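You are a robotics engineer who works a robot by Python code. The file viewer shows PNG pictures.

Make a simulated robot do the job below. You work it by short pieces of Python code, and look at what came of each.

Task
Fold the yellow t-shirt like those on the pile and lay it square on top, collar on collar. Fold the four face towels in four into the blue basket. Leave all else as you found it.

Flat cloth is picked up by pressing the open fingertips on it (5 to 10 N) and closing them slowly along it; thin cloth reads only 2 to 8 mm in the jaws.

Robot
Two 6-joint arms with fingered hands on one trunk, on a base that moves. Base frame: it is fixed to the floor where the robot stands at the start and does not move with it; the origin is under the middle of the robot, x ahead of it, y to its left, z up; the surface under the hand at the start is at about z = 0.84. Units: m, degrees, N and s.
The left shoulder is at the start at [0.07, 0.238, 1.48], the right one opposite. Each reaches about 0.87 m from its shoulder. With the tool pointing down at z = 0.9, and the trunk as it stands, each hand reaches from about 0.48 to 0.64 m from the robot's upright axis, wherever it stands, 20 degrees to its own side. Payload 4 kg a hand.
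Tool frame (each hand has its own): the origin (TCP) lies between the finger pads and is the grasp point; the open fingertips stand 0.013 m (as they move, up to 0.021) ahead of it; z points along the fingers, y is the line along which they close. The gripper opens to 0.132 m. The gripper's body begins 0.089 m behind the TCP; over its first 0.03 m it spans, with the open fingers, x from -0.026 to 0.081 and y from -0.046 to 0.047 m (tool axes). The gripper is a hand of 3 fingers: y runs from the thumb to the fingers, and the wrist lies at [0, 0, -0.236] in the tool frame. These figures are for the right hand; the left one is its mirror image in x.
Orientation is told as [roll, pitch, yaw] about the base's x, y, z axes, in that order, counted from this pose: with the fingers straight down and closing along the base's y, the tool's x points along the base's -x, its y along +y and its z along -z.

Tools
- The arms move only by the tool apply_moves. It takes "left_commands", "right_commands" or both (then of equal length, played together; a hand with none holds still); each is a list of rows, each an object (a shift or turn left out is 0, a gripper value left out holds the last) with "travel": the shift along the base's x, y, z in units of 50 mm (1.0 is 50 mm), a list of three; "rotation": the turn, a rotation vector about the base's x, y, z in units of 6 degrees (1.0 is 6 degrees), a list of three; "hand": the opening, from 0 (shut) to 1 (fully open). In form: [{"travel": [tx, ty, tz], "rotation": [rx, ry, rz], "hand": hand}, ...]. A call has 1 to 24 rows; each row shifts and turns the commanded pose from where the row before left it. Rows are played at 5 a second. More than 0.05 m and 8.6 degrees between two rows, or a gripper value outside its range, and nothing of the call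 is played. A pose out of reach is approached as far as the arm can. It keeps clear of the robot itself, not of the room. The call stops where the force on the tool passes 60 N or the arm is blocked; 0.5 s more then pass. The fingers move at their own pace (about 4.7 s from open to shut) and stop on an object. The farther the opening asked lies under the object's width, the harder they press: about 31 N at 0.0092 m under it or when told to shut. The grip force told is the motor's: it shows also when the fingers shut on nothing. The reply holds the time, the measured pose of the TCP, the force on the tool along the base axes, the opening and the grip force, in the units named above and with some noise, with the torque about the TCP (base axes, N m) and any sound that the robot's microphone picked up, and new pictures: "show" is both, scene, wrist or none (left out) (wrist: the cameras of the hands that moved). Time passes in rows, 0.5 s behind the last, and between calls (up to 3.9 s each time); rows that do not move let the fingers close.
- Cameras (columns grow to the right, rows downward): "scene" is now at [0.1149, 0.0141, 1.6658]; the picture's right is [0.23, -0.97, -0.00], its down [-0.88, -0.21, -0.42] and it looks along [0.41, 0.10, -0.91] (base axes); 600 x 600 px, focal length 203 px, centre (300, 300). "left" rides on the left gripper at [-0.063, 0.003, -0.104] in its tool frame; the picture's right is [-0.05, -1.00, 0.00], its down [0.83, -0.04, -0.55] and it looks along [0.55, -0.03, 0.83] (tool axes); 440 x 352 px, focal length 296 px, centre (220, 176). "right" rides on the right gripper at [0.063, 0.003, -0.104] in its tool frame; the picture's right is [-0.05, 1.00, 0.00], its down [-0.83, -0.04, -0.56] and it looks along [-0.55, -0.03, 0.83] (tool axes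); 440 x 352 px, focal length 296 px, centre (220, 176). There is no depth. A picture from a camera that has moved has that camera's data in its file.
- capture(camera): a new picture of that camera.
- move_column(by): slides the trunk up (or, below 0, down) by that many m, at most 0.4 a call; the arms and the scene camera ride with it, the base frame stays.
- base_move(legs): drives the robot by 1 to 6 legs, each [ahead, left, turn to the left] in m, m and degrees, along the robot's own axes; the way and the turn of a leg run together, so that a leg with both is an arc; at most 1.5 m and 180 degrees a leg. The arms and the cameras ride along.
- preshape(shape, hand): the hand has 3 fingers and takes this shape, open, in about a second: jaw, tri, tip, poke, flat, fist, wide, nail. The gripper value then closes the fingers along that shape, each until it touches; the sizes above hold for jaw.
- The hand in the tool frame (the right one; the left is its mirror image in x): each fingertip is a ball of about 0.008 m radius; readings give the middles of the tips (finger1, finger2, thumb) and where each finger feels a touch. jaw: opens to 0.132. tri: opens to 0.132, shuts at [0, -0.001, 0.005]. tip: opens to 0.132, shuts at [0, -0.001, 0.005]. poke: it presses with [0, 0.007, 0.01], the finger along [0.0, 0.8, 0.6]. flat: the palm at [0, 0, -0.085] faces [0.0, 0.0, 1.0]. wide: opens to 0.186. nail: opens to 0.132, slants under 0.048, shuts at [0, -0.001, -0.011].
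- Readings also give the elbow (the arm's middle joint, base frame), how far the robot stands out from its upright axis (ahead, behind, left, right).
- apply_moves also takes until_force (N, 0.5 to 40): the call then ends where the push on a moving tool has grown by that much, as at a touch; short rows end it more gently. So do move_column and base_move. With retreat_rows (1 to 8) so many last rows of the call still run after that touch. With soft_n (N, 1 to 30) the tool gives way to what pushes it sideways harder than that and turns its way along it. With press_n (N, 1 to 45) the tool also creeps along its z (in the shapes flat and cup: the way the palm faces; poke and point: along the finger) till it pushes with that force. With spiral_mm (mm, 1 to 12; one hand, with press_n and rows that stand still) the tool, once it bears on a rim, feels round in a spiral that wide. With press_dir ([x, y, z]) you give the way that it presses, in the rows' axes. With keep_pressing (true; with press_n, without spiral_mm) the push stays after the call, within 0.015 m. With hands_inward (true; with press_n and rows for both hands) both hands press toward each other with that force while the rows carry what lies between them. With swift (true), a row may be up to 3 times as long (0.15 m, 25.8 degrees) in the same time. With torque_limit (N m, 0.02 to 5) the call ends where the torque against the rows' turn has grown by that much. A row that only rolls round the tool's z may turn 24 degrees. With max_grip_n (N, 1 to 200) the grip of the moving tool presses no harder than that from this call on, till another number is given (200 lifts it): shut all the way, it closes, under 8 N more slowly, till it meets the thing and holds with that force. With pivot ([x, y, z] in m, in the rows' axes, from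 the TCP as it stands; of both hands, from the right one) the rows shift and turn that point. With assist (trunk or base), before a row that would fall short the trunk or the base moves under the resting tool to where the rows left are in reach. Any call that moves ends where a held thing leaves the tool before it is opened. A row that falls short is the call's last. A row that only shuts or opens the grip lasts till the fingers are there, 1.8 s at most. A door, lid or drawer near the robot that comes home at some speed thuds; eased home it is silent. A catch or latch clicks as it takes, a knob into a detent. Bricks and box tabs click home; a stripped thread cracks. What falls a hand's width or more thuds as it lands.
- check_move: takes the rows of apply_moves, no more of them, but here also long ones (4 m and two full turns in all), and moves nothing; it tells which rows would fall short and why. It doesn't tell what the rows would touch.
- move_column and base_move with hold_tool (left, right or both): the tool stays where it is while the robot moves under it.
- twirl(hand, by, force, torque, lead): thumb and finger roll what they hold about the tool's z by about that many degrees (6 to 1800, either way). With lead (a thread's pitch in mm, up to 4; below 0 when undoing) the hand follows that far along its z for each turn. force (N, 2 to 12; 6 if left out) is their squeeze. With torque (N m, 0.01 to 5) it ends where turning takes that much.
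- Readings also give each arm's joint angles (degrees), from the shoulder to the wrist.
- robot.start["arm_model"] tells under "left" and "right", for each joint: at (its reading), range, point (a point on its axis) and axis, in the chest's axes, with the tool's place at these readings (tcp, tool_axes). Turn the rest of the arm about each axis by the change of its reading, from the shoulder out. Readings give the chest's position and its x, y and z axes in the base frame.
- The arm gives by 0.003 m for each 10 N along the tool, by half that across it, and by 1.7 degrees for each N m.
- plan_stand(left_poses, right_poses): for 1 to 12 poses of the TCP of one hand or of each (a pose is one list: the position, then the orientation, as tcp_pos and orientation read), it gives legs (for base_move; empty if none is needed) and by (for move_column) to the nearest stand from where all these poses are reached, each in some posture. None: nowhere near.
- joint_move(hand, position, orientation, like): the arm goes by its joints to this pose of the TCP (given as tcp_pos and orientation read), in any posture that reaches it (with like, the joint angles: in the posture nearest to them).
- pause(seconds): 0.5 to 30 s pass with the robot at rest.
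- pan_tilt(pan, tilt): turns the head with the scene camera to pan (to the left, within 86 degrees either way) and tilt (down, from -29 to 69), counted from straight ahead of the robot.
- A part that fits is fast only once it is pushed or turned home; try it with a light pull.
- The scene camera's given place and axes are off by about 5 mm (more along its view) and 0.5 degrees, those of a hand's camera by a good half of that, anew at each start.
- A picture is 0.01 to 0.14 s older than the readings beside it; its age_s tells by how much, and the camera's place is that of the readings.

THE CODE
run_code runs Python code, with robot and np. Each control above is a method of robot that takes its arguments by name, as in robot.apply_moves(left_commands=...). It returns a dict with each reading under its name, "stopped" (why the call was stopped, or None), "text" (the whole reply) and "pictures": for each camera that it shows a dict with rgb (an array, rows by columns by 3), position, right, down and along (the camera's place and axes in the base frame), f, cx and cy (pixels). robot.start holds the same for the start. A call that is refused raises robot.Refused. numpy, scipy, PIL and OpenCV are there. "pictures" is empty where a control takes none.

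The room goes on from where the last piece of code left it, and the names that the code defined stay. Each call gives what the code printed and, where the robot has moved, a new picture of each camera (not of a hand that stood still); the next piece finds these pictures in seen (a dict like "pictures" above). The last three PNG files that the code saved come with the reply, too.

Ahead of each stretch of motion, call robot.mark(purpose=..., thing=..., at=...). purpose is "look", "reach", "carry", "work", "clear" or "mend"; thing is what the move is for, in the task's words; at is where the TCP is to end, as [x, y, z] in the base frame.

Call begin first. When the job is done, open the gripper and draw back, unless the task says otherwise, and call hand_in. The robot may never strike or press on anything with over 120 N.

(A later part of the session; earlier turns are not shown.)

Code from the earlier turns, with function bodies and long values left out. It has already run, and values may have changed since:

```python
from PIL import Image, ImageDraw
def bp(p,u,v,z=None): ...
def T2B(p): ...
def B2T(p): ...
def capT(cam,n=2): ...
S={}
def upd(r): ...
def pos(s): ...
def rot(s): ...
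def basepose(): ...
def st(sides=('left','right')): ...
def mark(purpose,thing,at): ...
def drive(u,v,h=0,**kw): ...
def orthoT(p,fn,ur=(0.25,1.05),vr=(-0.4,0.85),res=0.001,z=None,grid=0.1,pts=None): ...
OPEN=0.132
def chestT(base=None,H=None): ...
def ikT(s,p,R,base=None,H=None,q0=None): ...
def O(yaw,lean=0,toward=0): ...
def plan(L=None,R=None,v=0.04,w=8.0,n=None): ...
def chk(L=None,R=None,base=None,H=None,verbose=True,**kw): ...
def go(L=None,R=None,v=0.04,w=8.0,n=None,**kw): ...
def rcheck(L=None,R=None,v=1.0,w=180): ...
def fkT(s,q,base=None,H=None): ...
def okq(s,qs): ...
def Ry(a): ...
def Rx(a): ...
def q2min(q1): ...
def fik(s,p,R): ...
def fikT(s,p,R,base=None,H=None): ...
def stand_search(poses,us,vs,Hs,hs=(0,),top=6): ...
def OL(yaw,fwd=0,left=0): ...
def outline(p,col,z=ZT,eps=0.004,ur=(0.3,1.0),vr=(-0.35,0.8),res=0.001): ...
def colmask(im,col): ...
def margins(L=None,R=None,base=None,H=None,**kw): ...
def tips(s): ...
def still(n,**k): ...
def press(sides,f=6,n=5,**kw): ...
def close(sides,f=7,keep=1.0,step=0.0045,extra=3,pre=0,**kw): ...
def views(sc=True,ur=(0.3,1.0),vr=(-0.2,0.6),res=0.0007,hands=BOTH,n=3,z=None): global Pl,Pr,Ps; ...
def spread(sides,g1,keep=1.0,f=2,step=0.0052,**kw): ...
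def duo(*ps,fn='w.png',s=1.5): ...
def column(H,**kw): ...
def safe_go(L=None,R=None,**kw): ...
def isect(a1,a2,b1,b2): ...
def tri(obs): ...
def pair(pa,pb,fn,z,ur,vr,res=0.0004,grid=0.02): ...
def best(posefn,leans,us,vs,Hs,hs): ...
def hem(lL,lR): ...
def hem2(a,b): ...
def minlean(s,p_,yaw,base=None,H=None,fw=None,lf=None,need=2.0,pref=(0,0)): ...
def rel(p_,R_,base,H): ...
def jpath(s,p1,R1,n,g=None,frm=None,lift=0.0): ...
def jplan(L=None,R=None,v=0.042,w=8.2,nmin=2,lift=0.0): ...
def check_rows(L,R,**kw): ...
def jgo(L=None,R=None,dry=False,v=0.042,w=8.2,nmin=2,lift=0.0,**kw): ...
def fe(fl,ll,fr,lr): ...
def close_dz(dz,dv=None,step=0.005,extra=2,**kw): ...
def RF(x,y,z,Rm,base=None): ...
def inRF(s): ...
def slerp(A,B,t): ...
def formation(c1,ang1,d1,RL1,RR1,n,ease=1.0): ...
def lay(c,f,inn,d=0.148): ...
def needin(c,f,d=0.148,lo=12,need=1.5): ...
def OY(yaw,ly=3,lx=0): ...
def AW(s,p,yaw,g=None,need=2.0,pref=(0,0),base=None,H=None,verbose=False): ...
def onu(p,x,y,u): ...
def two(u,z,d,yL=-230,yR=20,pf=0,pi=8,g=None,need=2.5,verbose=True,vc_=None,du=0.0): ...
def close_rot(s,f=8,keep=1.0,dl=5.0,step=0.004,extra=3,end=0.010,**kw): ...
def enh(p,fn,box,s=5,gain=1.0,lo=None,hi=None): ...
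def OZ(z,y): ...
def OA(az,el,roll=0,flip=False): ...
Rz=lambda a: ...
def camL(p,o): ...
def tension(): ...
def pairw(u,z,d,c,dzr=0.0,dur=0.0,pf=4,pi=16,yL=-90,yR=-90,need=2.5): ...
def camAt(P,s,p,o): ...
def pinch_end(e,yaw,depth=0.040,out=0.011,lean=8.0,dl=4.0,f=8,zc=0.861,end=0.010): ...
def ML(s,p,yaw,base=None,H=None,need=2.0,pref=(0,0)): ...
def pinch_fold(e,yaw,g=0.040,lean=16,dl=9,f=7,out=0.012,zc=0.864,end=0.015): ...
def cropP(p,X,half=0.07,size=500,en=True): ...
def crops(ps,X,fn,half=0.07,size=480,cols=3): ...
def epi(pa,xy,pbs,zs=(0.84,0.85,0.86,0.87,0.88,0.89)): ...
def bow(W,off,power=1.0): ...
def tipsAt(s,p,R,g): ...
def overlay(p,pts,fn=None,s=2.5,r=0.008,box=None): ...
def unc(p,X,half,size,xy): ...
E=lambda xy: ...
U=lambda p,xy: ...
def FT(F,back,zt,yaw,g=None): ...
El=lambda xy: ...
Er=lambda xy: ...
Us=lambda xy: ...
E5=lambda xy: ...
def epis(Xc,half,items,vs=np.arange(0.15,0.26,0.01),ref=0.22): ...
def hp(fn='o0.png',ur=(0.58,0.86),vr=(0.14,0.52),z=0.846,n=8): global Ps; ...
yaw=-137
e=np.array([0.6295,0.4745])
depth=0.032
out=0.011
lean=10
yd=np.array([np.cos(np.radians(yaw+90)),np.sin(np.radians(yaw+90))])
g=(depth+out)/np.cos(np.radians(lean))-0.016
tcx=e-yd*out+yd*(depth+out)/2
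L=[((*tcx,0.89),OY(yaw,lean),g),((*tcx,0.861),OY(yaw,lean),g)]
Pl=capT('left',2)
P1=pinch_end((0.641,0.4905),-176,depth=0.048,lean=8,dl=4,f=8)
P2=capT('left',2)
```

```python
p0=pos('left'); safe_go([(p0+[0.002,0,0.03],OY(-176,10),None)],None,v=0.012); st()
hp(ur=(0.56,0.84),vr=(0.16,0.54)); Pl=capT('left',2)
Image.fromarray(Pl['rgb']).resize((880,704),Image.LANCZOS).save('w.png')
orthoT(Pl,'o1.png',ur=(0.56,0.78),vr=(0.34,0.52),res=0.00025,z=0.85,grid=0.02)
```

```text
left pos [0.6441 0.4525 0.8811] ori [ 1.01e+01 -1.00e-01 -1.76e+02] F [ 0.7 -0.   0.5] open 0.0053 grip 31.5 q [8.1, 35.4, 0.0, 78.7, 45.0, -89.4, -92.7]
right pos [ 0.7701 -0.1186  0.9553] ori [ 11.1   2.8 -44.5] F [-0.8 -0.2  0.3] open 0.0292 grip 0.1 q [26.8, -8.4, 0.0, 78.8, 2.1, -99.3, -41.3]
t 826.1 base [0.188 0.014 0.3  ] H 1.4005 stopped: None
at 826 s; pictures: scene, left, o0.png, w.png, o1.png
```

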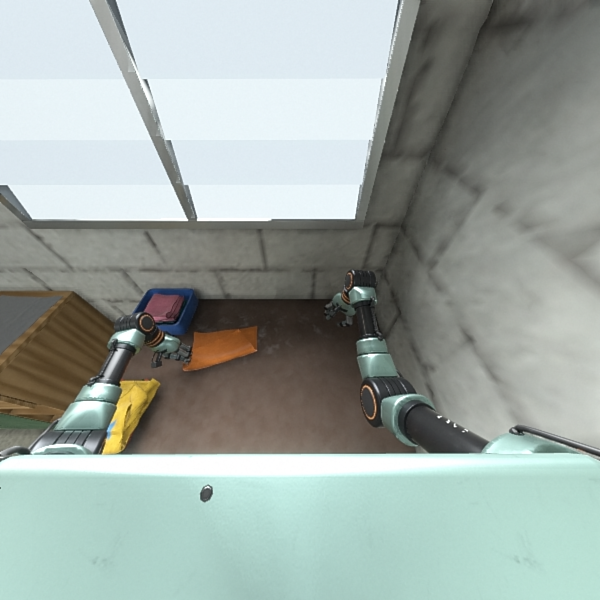

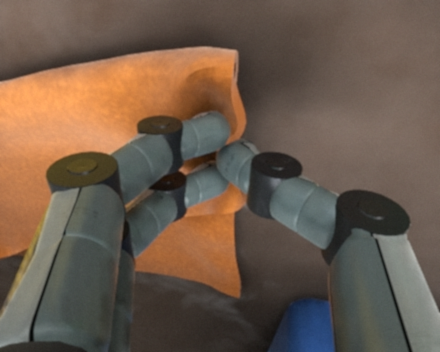

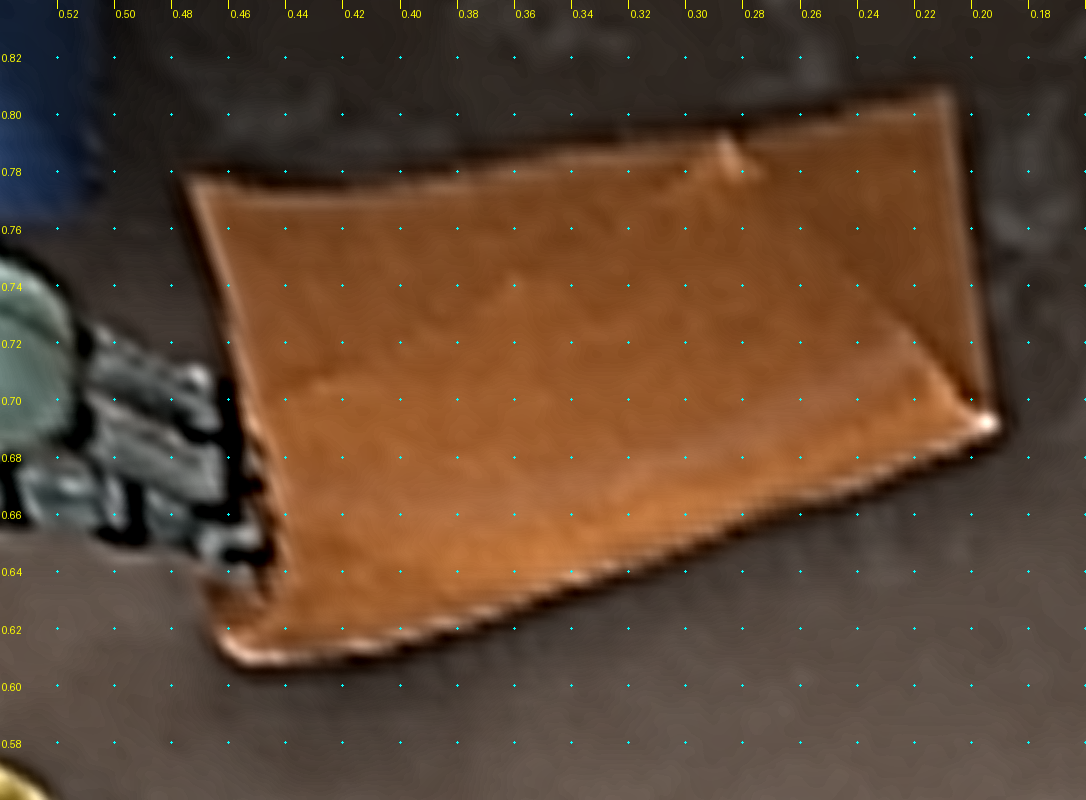

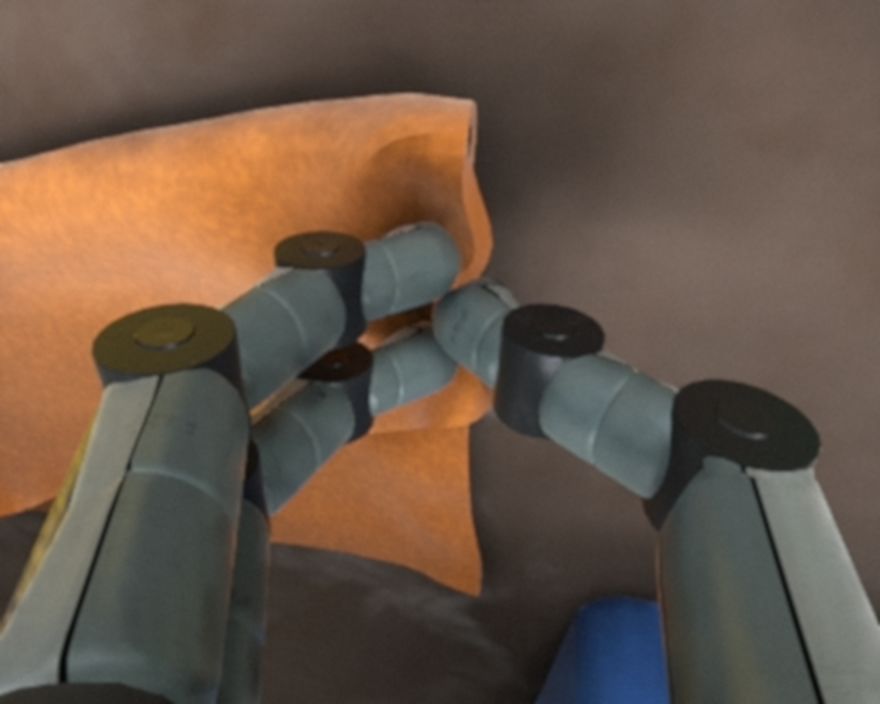

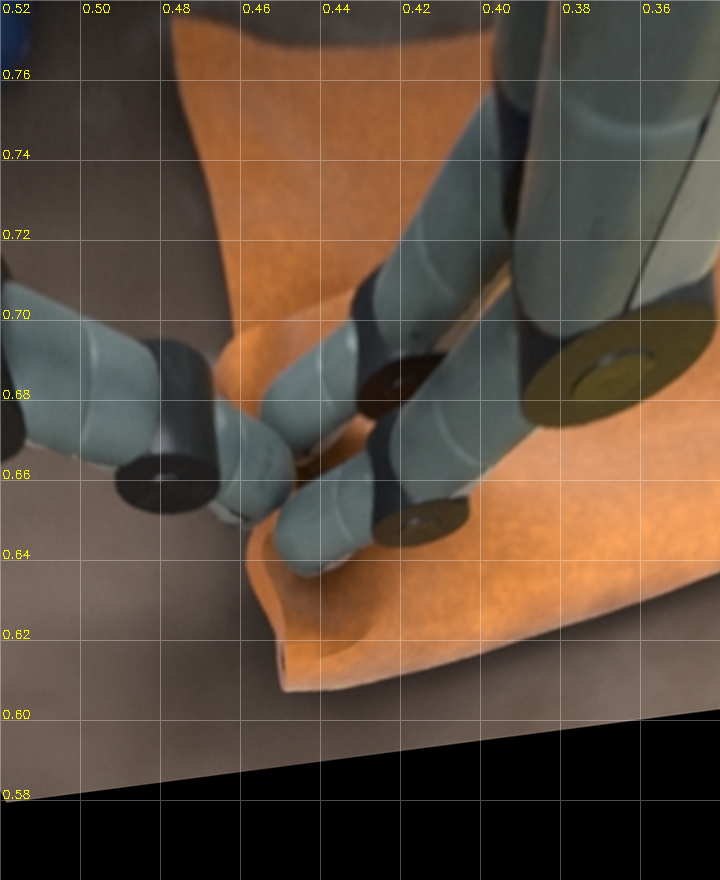

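```python
mark('mend','orange face towel',(0.757,0.449,0.872))
L=[((0.675,0.448,0.903),OY(-175,8),None),((0.72,0.446,0.903),OL(-172,2,-4),None),((0.752,0.447,0.882),OL(-170,5,-1),None)]
print(margins(L,None)); safe_go(L,None,v=0.016); st()
hp(ur=(0.56,0.84),vr=(0.16,0.54)); Pl=capT('left',2)
Image.fromarray(Pl['rgb']).resize((880,704),Image.LANCZOS).save('w.png')
orthoT(Pl,'o1.png',ur=(0.62,0.84),vr=(0.34,0.52),res=0.00025,z=0.85,grid=0.02)
```

```text
{'left': (15.7, 3, 4)}
left pos [0.7532 0.4469 0.882 ] ori [   2.1    4.9 -169.7] F [0.4 0.3 0.4] open 0.0051 grip 31.3 q [26.8, 23.0, 0.0, 60.6, 22.6, -84.3, -91.0]
right pos [ 0.7701 -0.1189  0.9552] ori [ 11.1   2.8 -44.5] F [-0.8 -0.3  0.3] open 0.0292 grip 0.2 q [26.7, -8.4, 0.0, 79.0, 2.0, -99.4, -41.3]
t 828.4 base [0.188 0.014 0.3  ] H 1.4005 stopped: None
at 829 s; pictures: scene, left, o0.png, w.png, o1.png
```

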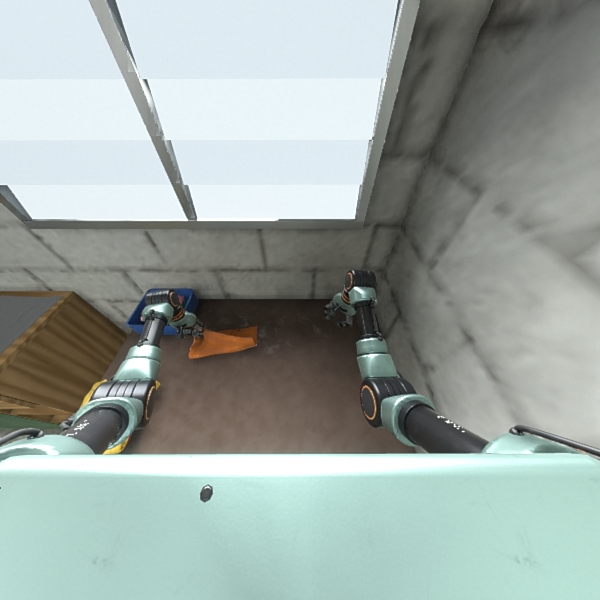

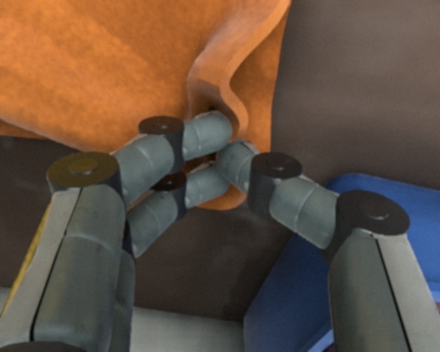

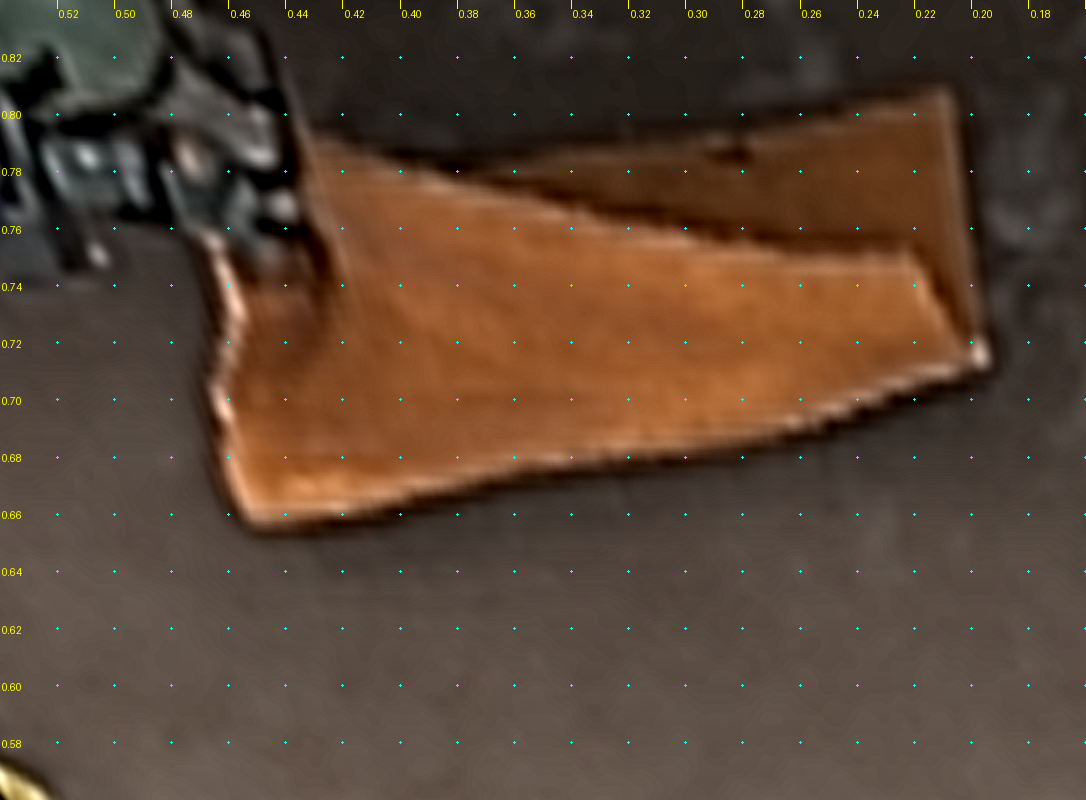

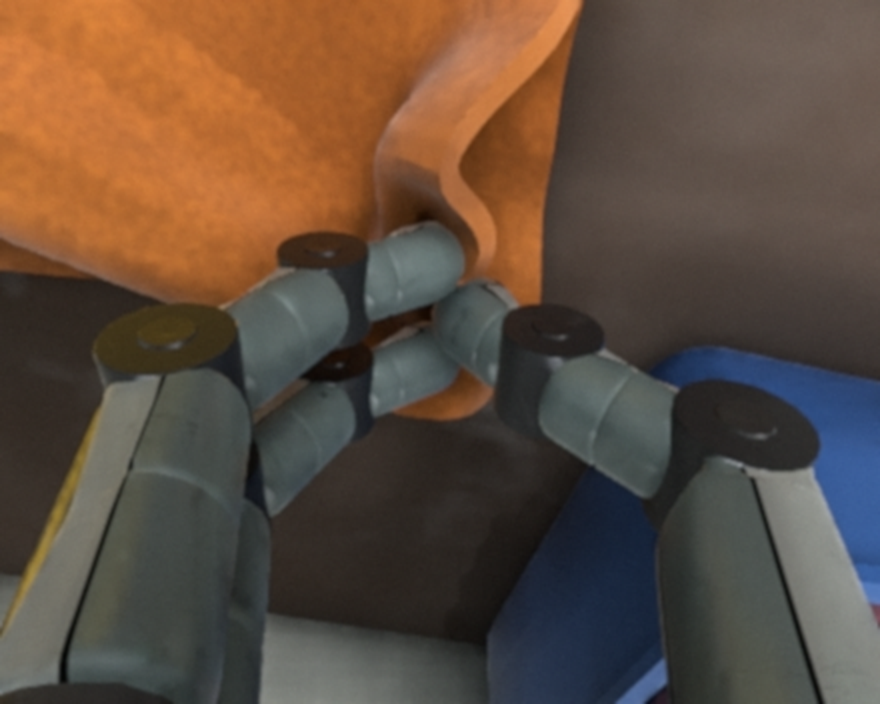

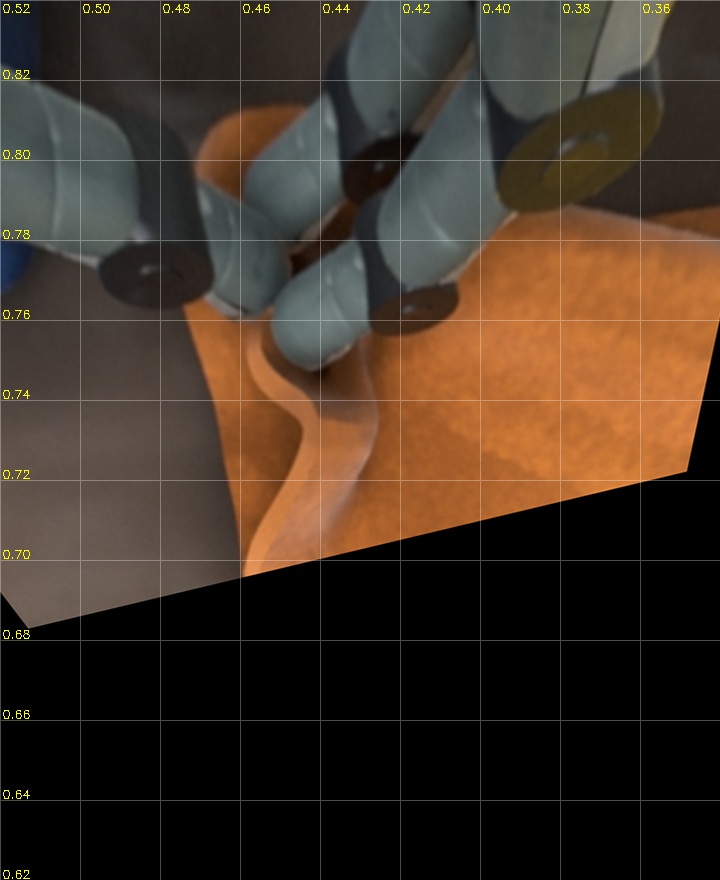

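```python
safe_go([((0.745,0.449,0.882),OL(-170,4,0),None)],None,v=0.01)
safe_go([((0.744,0.450,0.883),OL(-170,4,0),0.024)],None,n=2); Pa=capT('left',1)
safe_go([((0.744,0.44,0.91),OL(-168,4,0),0.03),((0.755,0.34,0.945),OL(-150,4,0),0.036),((0.765,0.29,0.935),OL(-140,3,0),0.036)],None,v=[0.018,0.035,0.03]); st()
hp(ur=(0.58,0.86),vr=(0.16,0.54)); Pl=capT('left',3)
Image.fromarray(np.hstack([Pa['rgb'],Pl['rgb']])).resize((1760,704),Image.LANCZOS).save('w.png')
orthoT(Pl,'o1.png',ur=(0.66,0.86),vr=(0.17,0.40),res=0.00025,z=0.85,grid=0.02)
```

```text
left pos [0.7647 0.2895 0.9358] ori [   1.9    2.4 -140.3] F [0.4 0.3 0.7] open 0.0338 grip 0.1 q [27.4, 4.5, 0.0, 75.8, 4.1, -100.0, -51.6]
right pos [ 0.7699 -0.119   0.9553] ori [ 11.2   2.8 -44.5] F [-0.6 -0.5  0.5] open 0.0292 grip 0.0 q [26.7, -8.5, 0.0, 79.0, 2.0, -99.4, -41.3]
t 832.6 base [0.188 0.014 0.3  ] H 1.4005 stopped: None
at 833 s; pictures: scene, left, o0.png, w.png, o1.png
```

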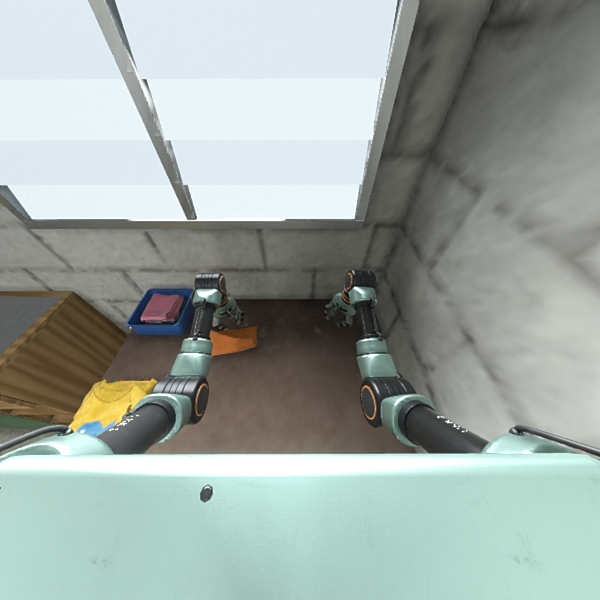

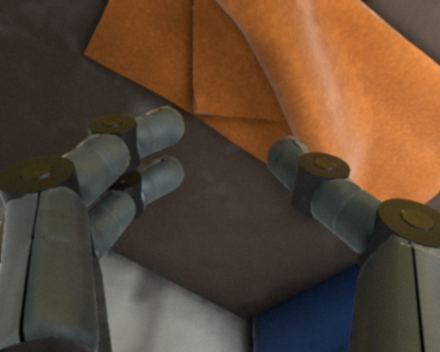

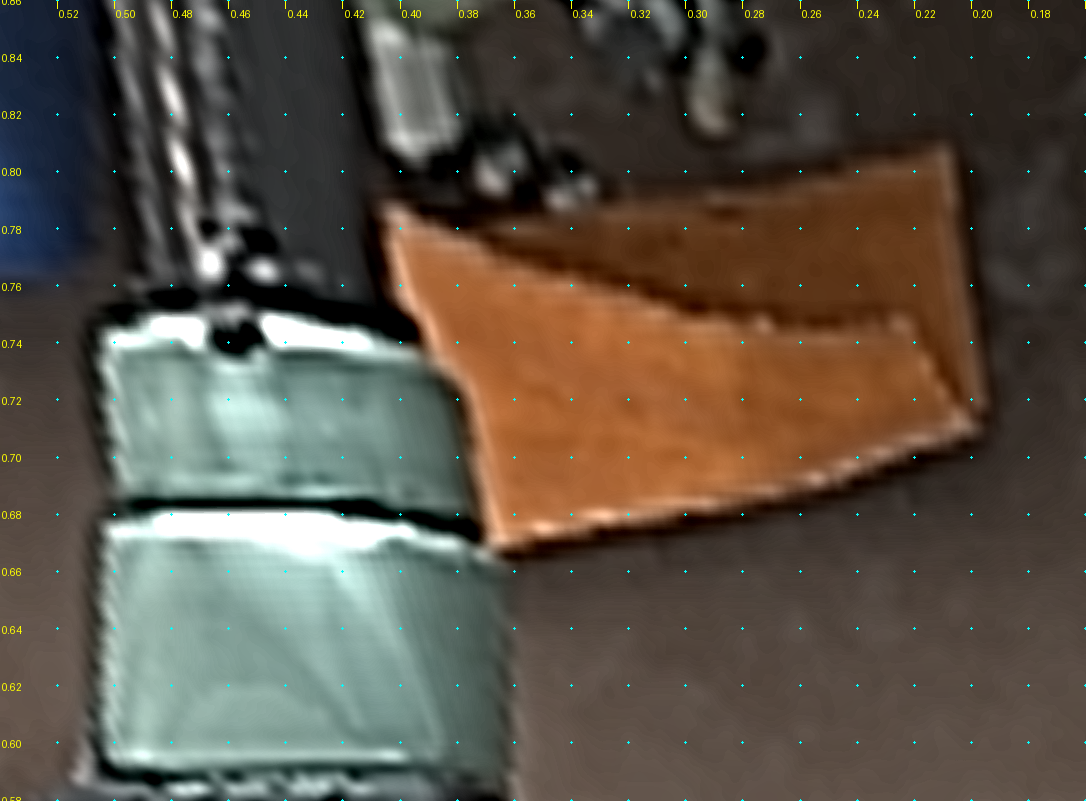

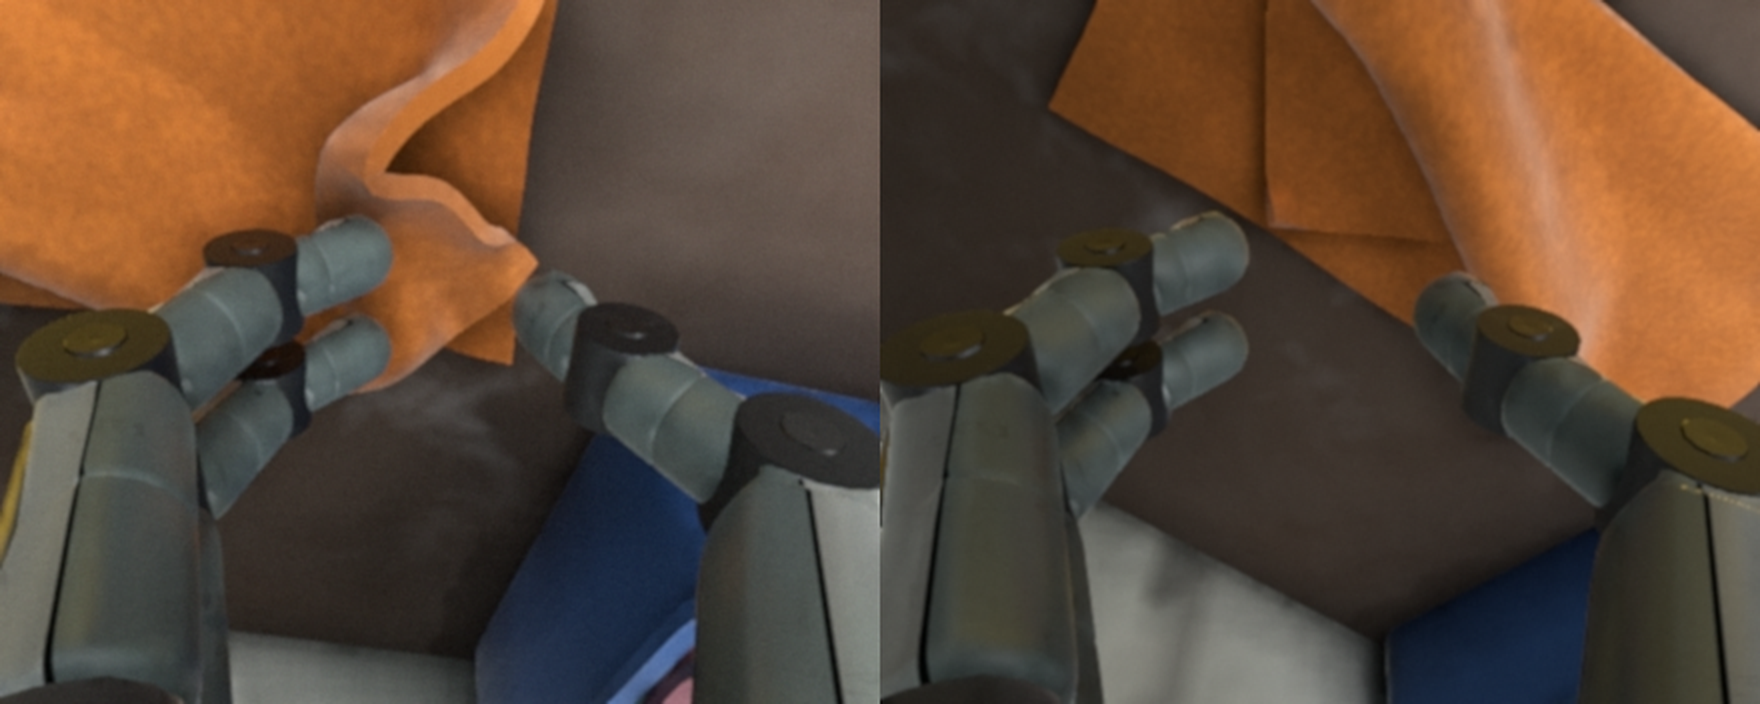

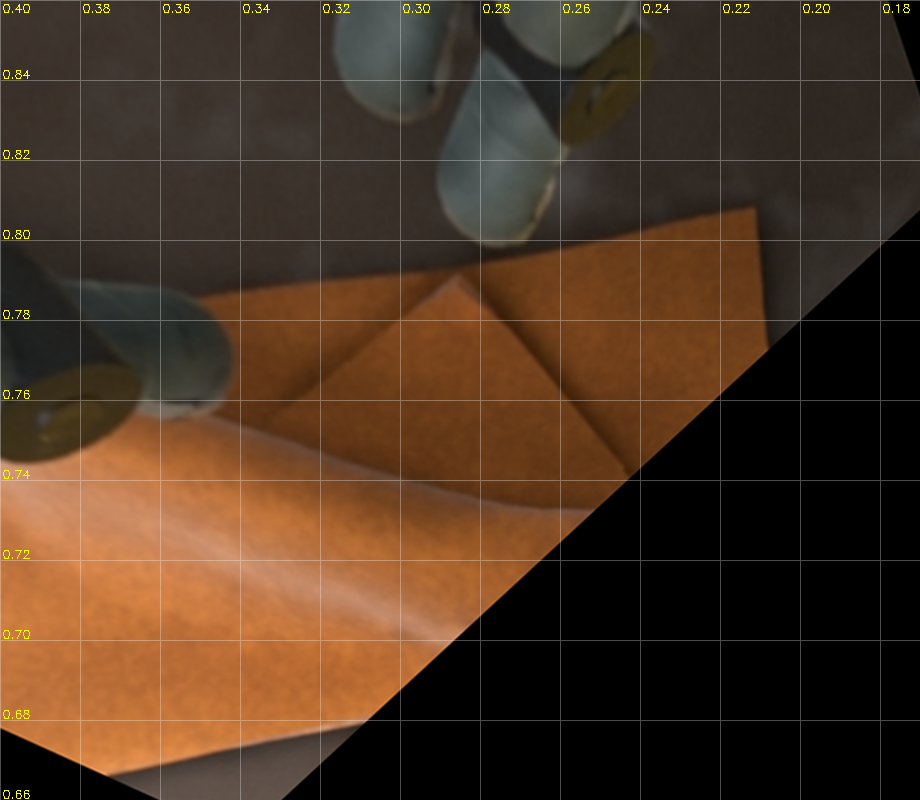

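```python
for yaw in (-252,-245,-235):
    print(yaw,[round(float(fikT('left',p,OY(yaw,l))[1]),1) for p,l in (((0.771,0.288,0.855),3.5),((0.752,0.283,0.853),9),((0.73,0.25,0.94),8),((0.785,0.235,0.875),0),((0.785,0.235,0.875),-8))])
print(np.round(bp(Pl,193.5,114,0.85),4),np.round(bp(Pl,193.5,114,0.853),4))
Image.fromarray(Pl['rgb'][30:170,130:320]).resize((1140,840),Image.BICUBIC).save('c.png')
```

```text
-252 [7.2, 6.8, 5.6, 11.3, 8.3]
-245 [11.3, 10.6, 5.8, 12.1, 8.0]
-235 [11.5, 11.0, 6.2, 12.1, 7.7]
[0.7925 0.2854 0.85  ] [0.7913 0.2847 0.853 ]
at 833 s; pictures: c.png
```

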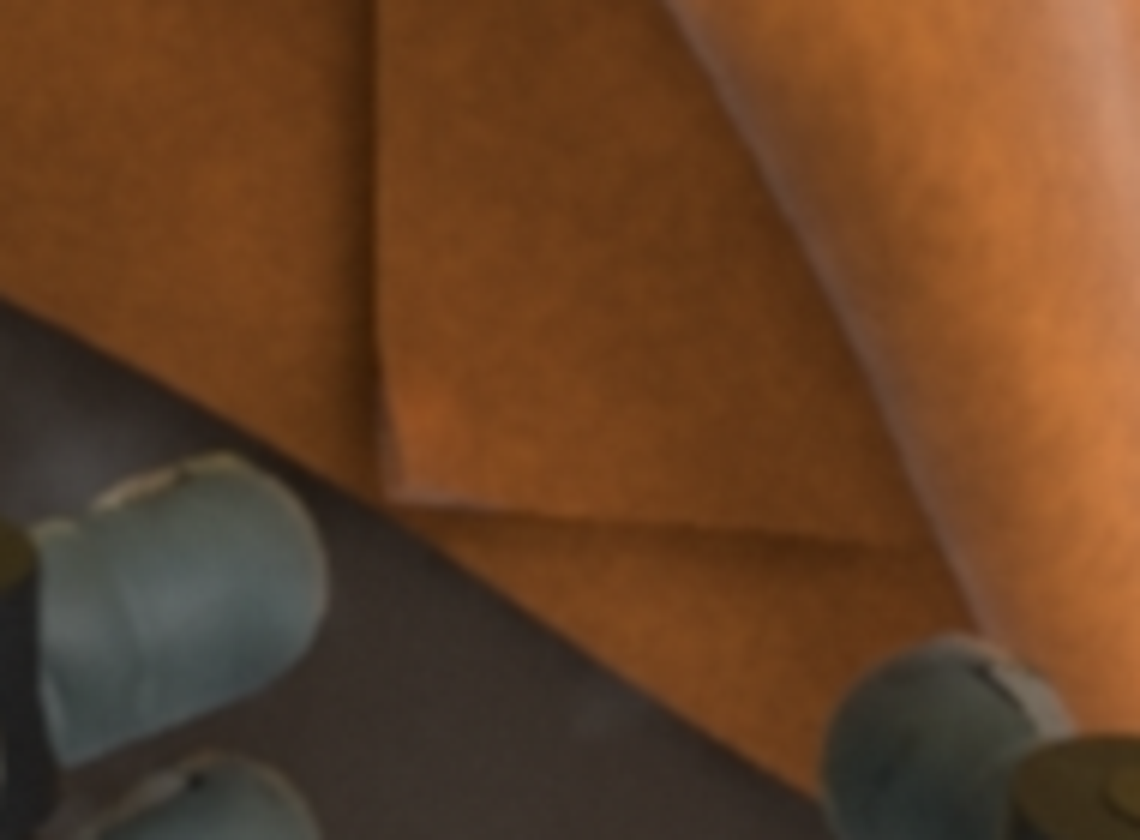

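```python
yaw=-252; e=np.array([0.7895,0.288]); depth=0.043; out=0.012; lean=3.0
yd=np.array([np.cos(np.radians(yaw+90)),np.sin(np.radians(yaw+90))])
g=(depth+out)/np.cos(np.radians(lean))-0.016; tcx=e-yd*out+yd*(depth+out)/2; print(g,tcx)
mark('mend','orange face towel',(*tcx,0.858))
L=[((0.770,0.285,0.925),OY(-196,2),g),((*tcx,0.895),OY(yaw,lean),g),((*tcx,0.864),OY(yaw,lean),g)]
print(margins(L,None)); safe_go(L,None,v=[0.03,0.03,0.016],w=8.3)
press(['left'],6,4)
print('pressed',tips('left').round(4).tolist(),B2T(S['left_ft_force']).round(1)); P1=capT('left',2)
Image.fromarray(P1['rgb']).resize((880,704),Image.LANCZOS).save('w.png')
```

```text
0.039075479029885646 [0.77475862 0.28321024]
{'left': (7.7, 15, 16)}
pressed [[0.7452, 0.2877, 0.8551], [0.7518, 0.2632, 0.8554], [0.8021, 0.2928, 0.8527]] [ 0.2 -0.9  2.6]
at 838 s; pictures: scene, left, w.png
```

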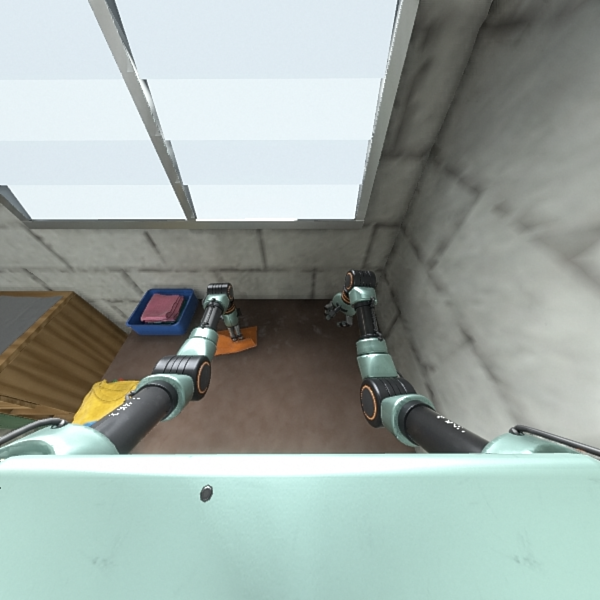

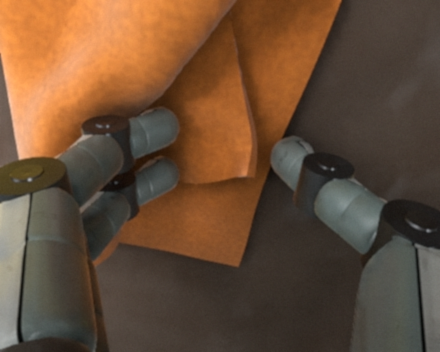

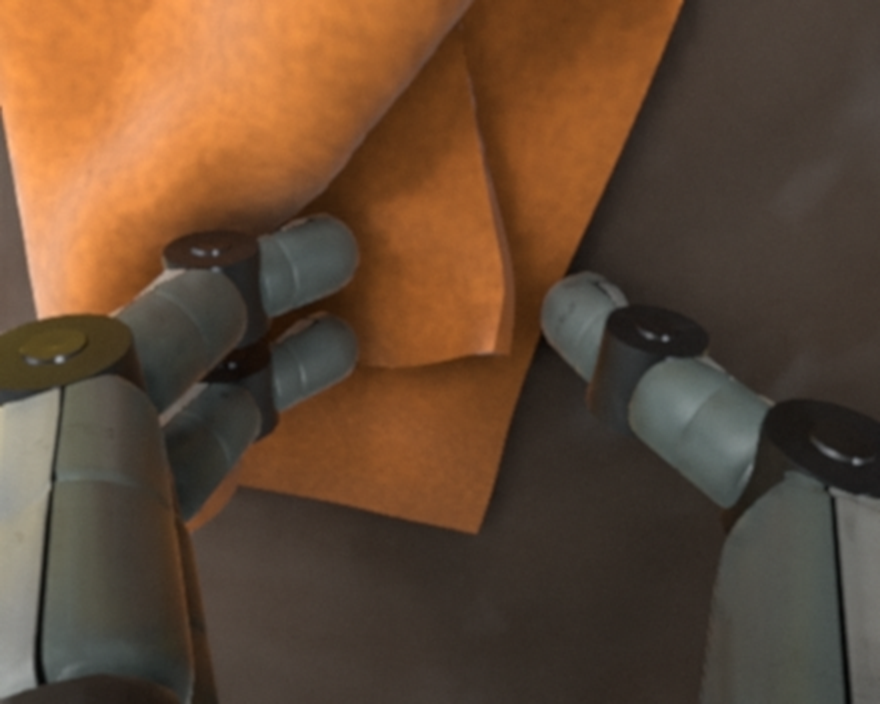

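```python
g=S['left_opening']; n=int(np.ceil(g/0.004)); y=rot('left')[:,1].copy(); y[2]=0; y/=np.linalg.norm(y); ax=np.array([y[1],-y[0],0]); m=int(np.ceil((g-0.008)/0.004))
rows=[{'rotation':(T2B(ax)*-2.2/6).tolist()}]
for i in range(n):
    on=1.0 if i<m else 0.0
    rows.append({'travel':(T2B(y*(g-0.008)/2/m*on)/0.05).tolist(),'rotation':(T2B(ax)*(3.0/m*on if i>=2 else 0)/6).tolist(),'hand':float(max(0,g*(1-(i+1)/n))/OPEN)})
upd(robot.apply_moves(left_commands=rows+still(3,hand=0.0),press_n=6))
print('closed',tips('left').round(4).tolist(),S['left_opening'],S['left_gripper_force'])
P2=capT('left',2); Image.fromarray(P2['rgb']).resize((880,704),Image.LANCZOS).save('w.png')
```

```text
closed [[0.7515, 0.2889, 0.8539], [0.7598, 0.2668, 0.8541], [0.7682, 0.2809, 0.8543]] 0.0074 31.0
at 841 s; pictures: scene, left, w.png
```

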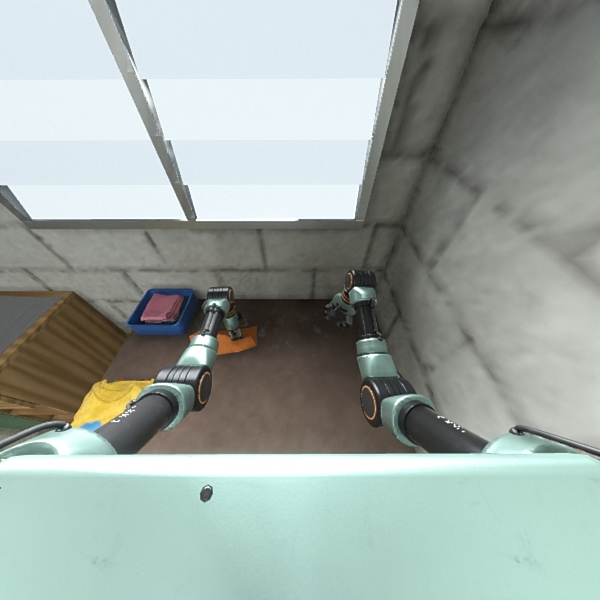

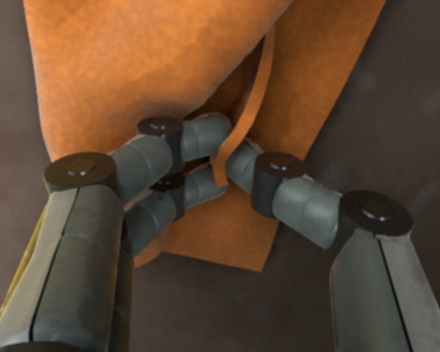

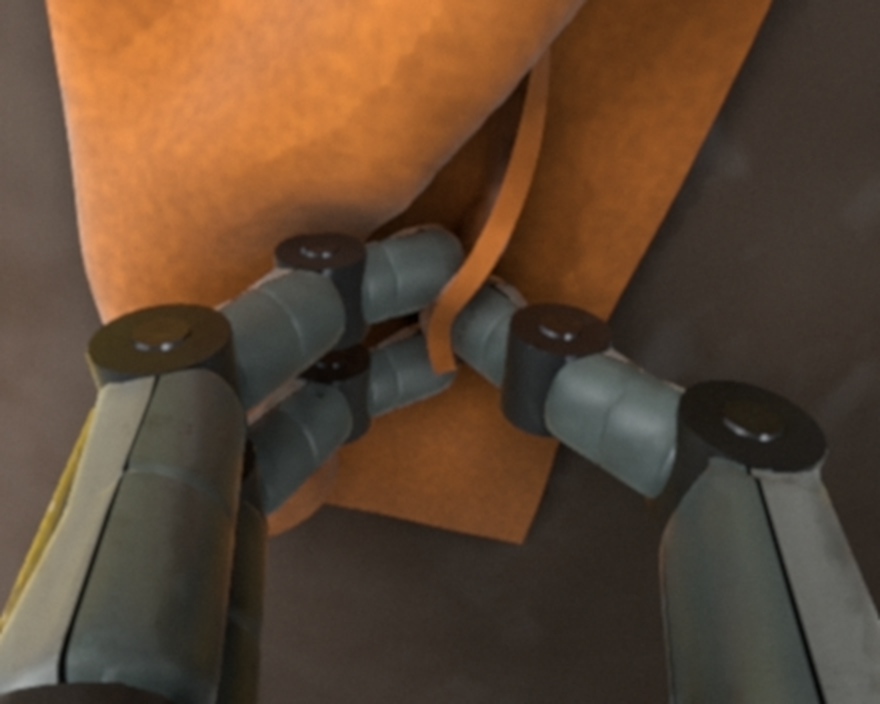

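```python
mark('mend','orange face towel',(0.785,0.232,0.875))
L=[((0.768,0.268,0.882),OY(-252,4),None),((0.76,0.25,0.918),OY(-252,5),None),((0.735,0.248,0.942),OY(-252,7),None)]
print(margins(L,None)); safe_go(L,None,v=0.016); st()
hp(ur=(0.58,0.86),vr=(0.16,0.54)); Pl=capT('left',3)
Image.fromarray(Pl['rgb']).resize((880,704),Image.LANCZOS).save('w.png')
orthoT(Pl,'o1.png',ur=(0.62,0.86),vr=(0.15,0.38),res=0.0003,z=0.846,grid=0.02)
```

```text
{'left': (6.3, 3, 4)}
left pos [0.7327 0.2472 0.9394] ori [  7.4  -0.3 108. ] F [0.4 0.7 0.2] open 0.0069 grip 31.0 q [29.2, 0.1, 0.0, 73.5, 2.1, -109.6, -161.5]
right pos [ 0.77   -0.1196  0.9552] ori [ 11.2   2.9 -44.5] F [-0.7 -0.4  0.4] open 0.0292 grip 0.1 q [26.7, -8.4, 0.0, 79.0, 2.0, -99.4, -41.3]
t 843.2 base [0.188 0.014 0.3  ] H 1.4005 stopped: None
at 843 s; pictures: scene, left, o0.png, w.png, o1.png
```

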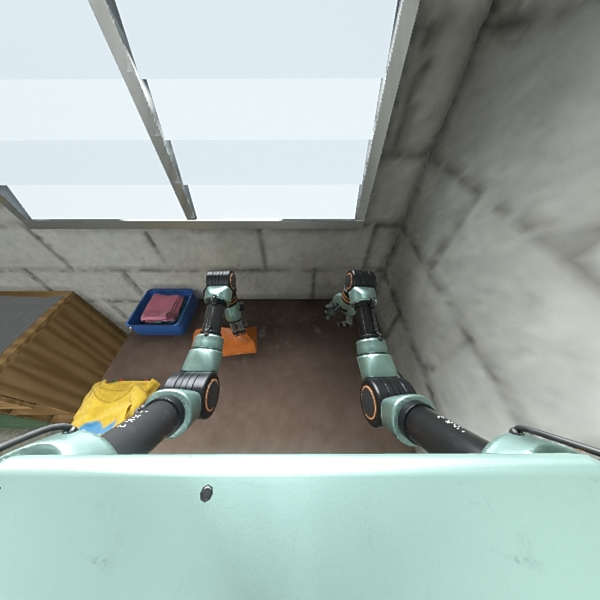

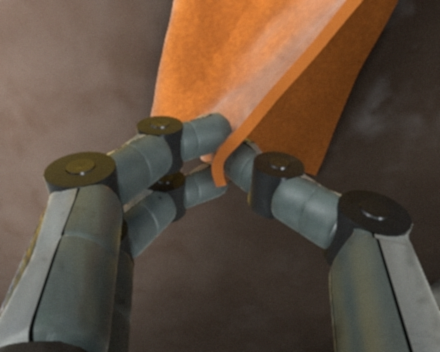

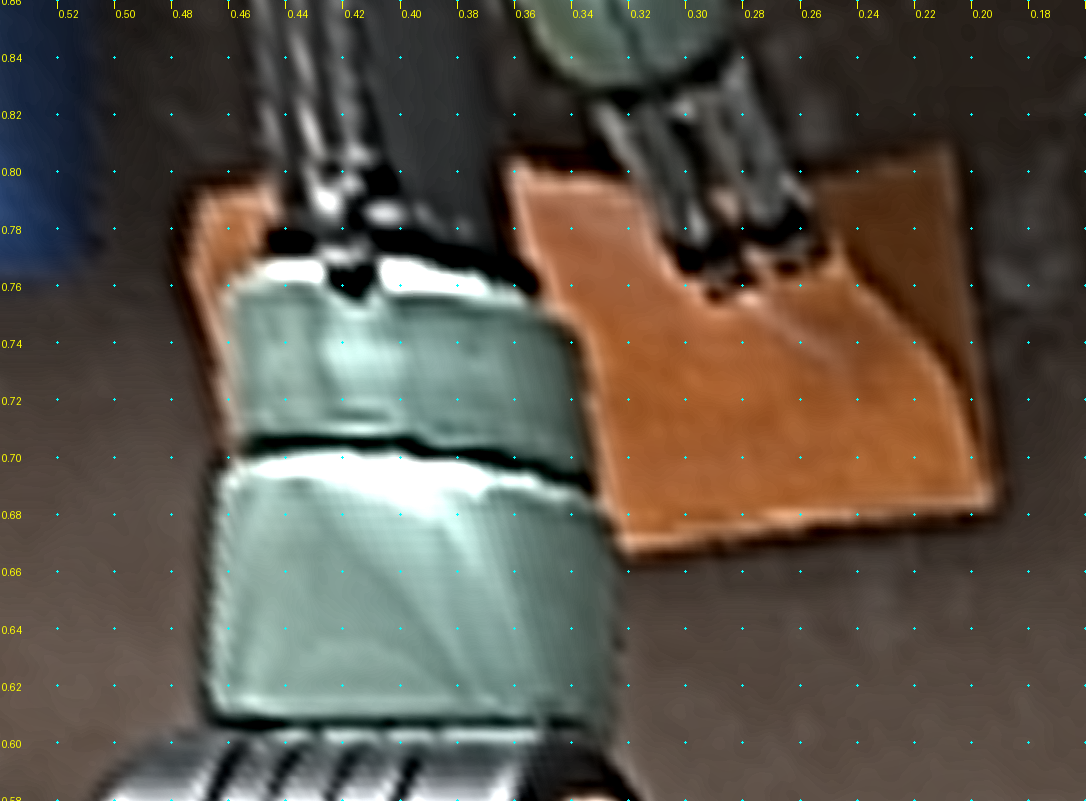

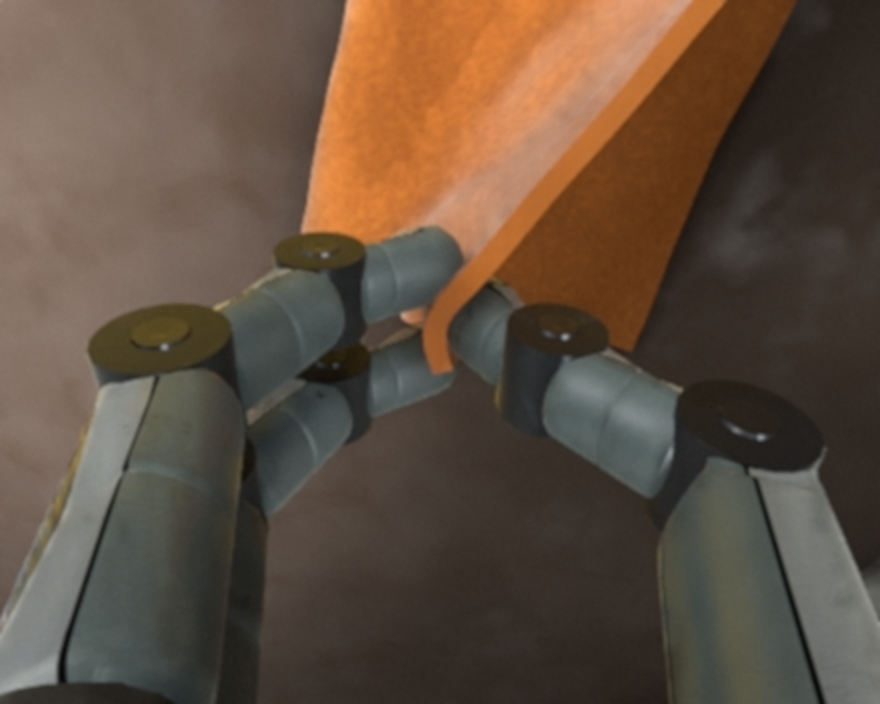

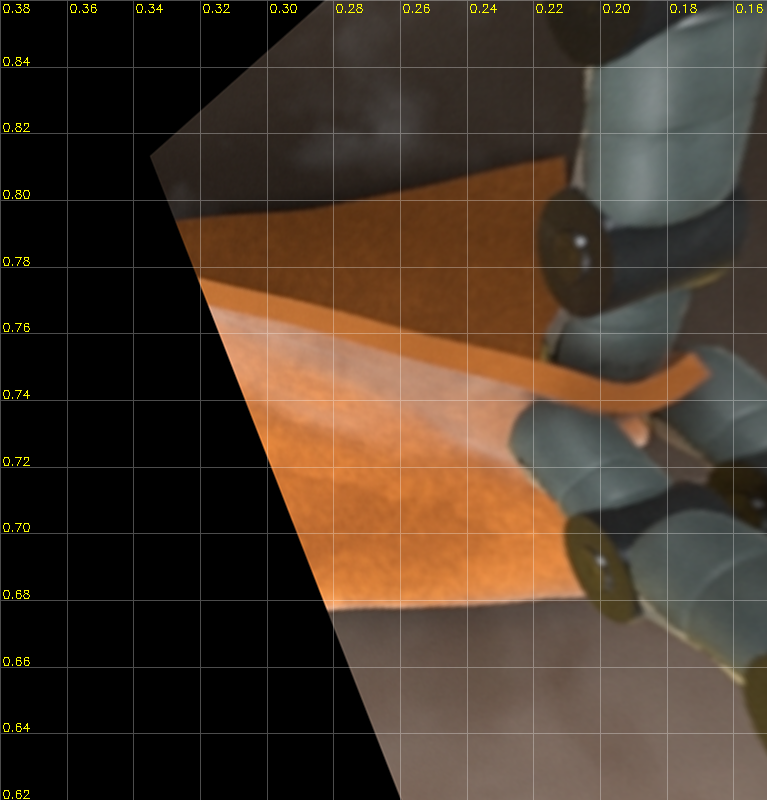

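```python
L=[((0.758,0.236,0.922),OY(-253,3),None),((0.777,0.226,0.895),OY(-254,0),None),((0.781,0.223,0.874),OY(-254,-3),None)]
print(margins(L,None)); safe_go(L,None,v=[0.016,0.016,0.012]); st()
hp(ur=(0.58,0.86),vr=(0.16,0.54)); Pl=capT('left',3)
Image.fromarray(Pl['rgb']).resize((880,704),Image.LANCZOS).save('w.png')
orthoT(Pl,'o1.png',ur=(0.66,0.86),vr=(0.15,0.33),res=0.00025,z=0.846,grid=0.02)
```

```text
{'left': (9.1, 2, 3)}
left pos [0.7808 0.2225 0.8742] ori [ -3.2   0.2 105.9] F [0.3 0.3 0.4] open 0.0069 grip 31.2 q [30.4, -4.0, 0.0, 60.0, -4.2, -87.1, -162.2]
right pos [ 0.7699 -0.1195  0.9552] ori [ 11.2   2.9 -44.5] F [-0.8 -0.4  0.4] open 0.0292 grip 0.1 q [26.7, -8.5, 0.0, 79.0, 2.0, -99.4, -41.3]
t 845.5 base [0.188 0.014 0.3  ] H 1.4005 stopped: None
at 845 s; pictures: scene, left, o0.png, w.png, o1.png
```

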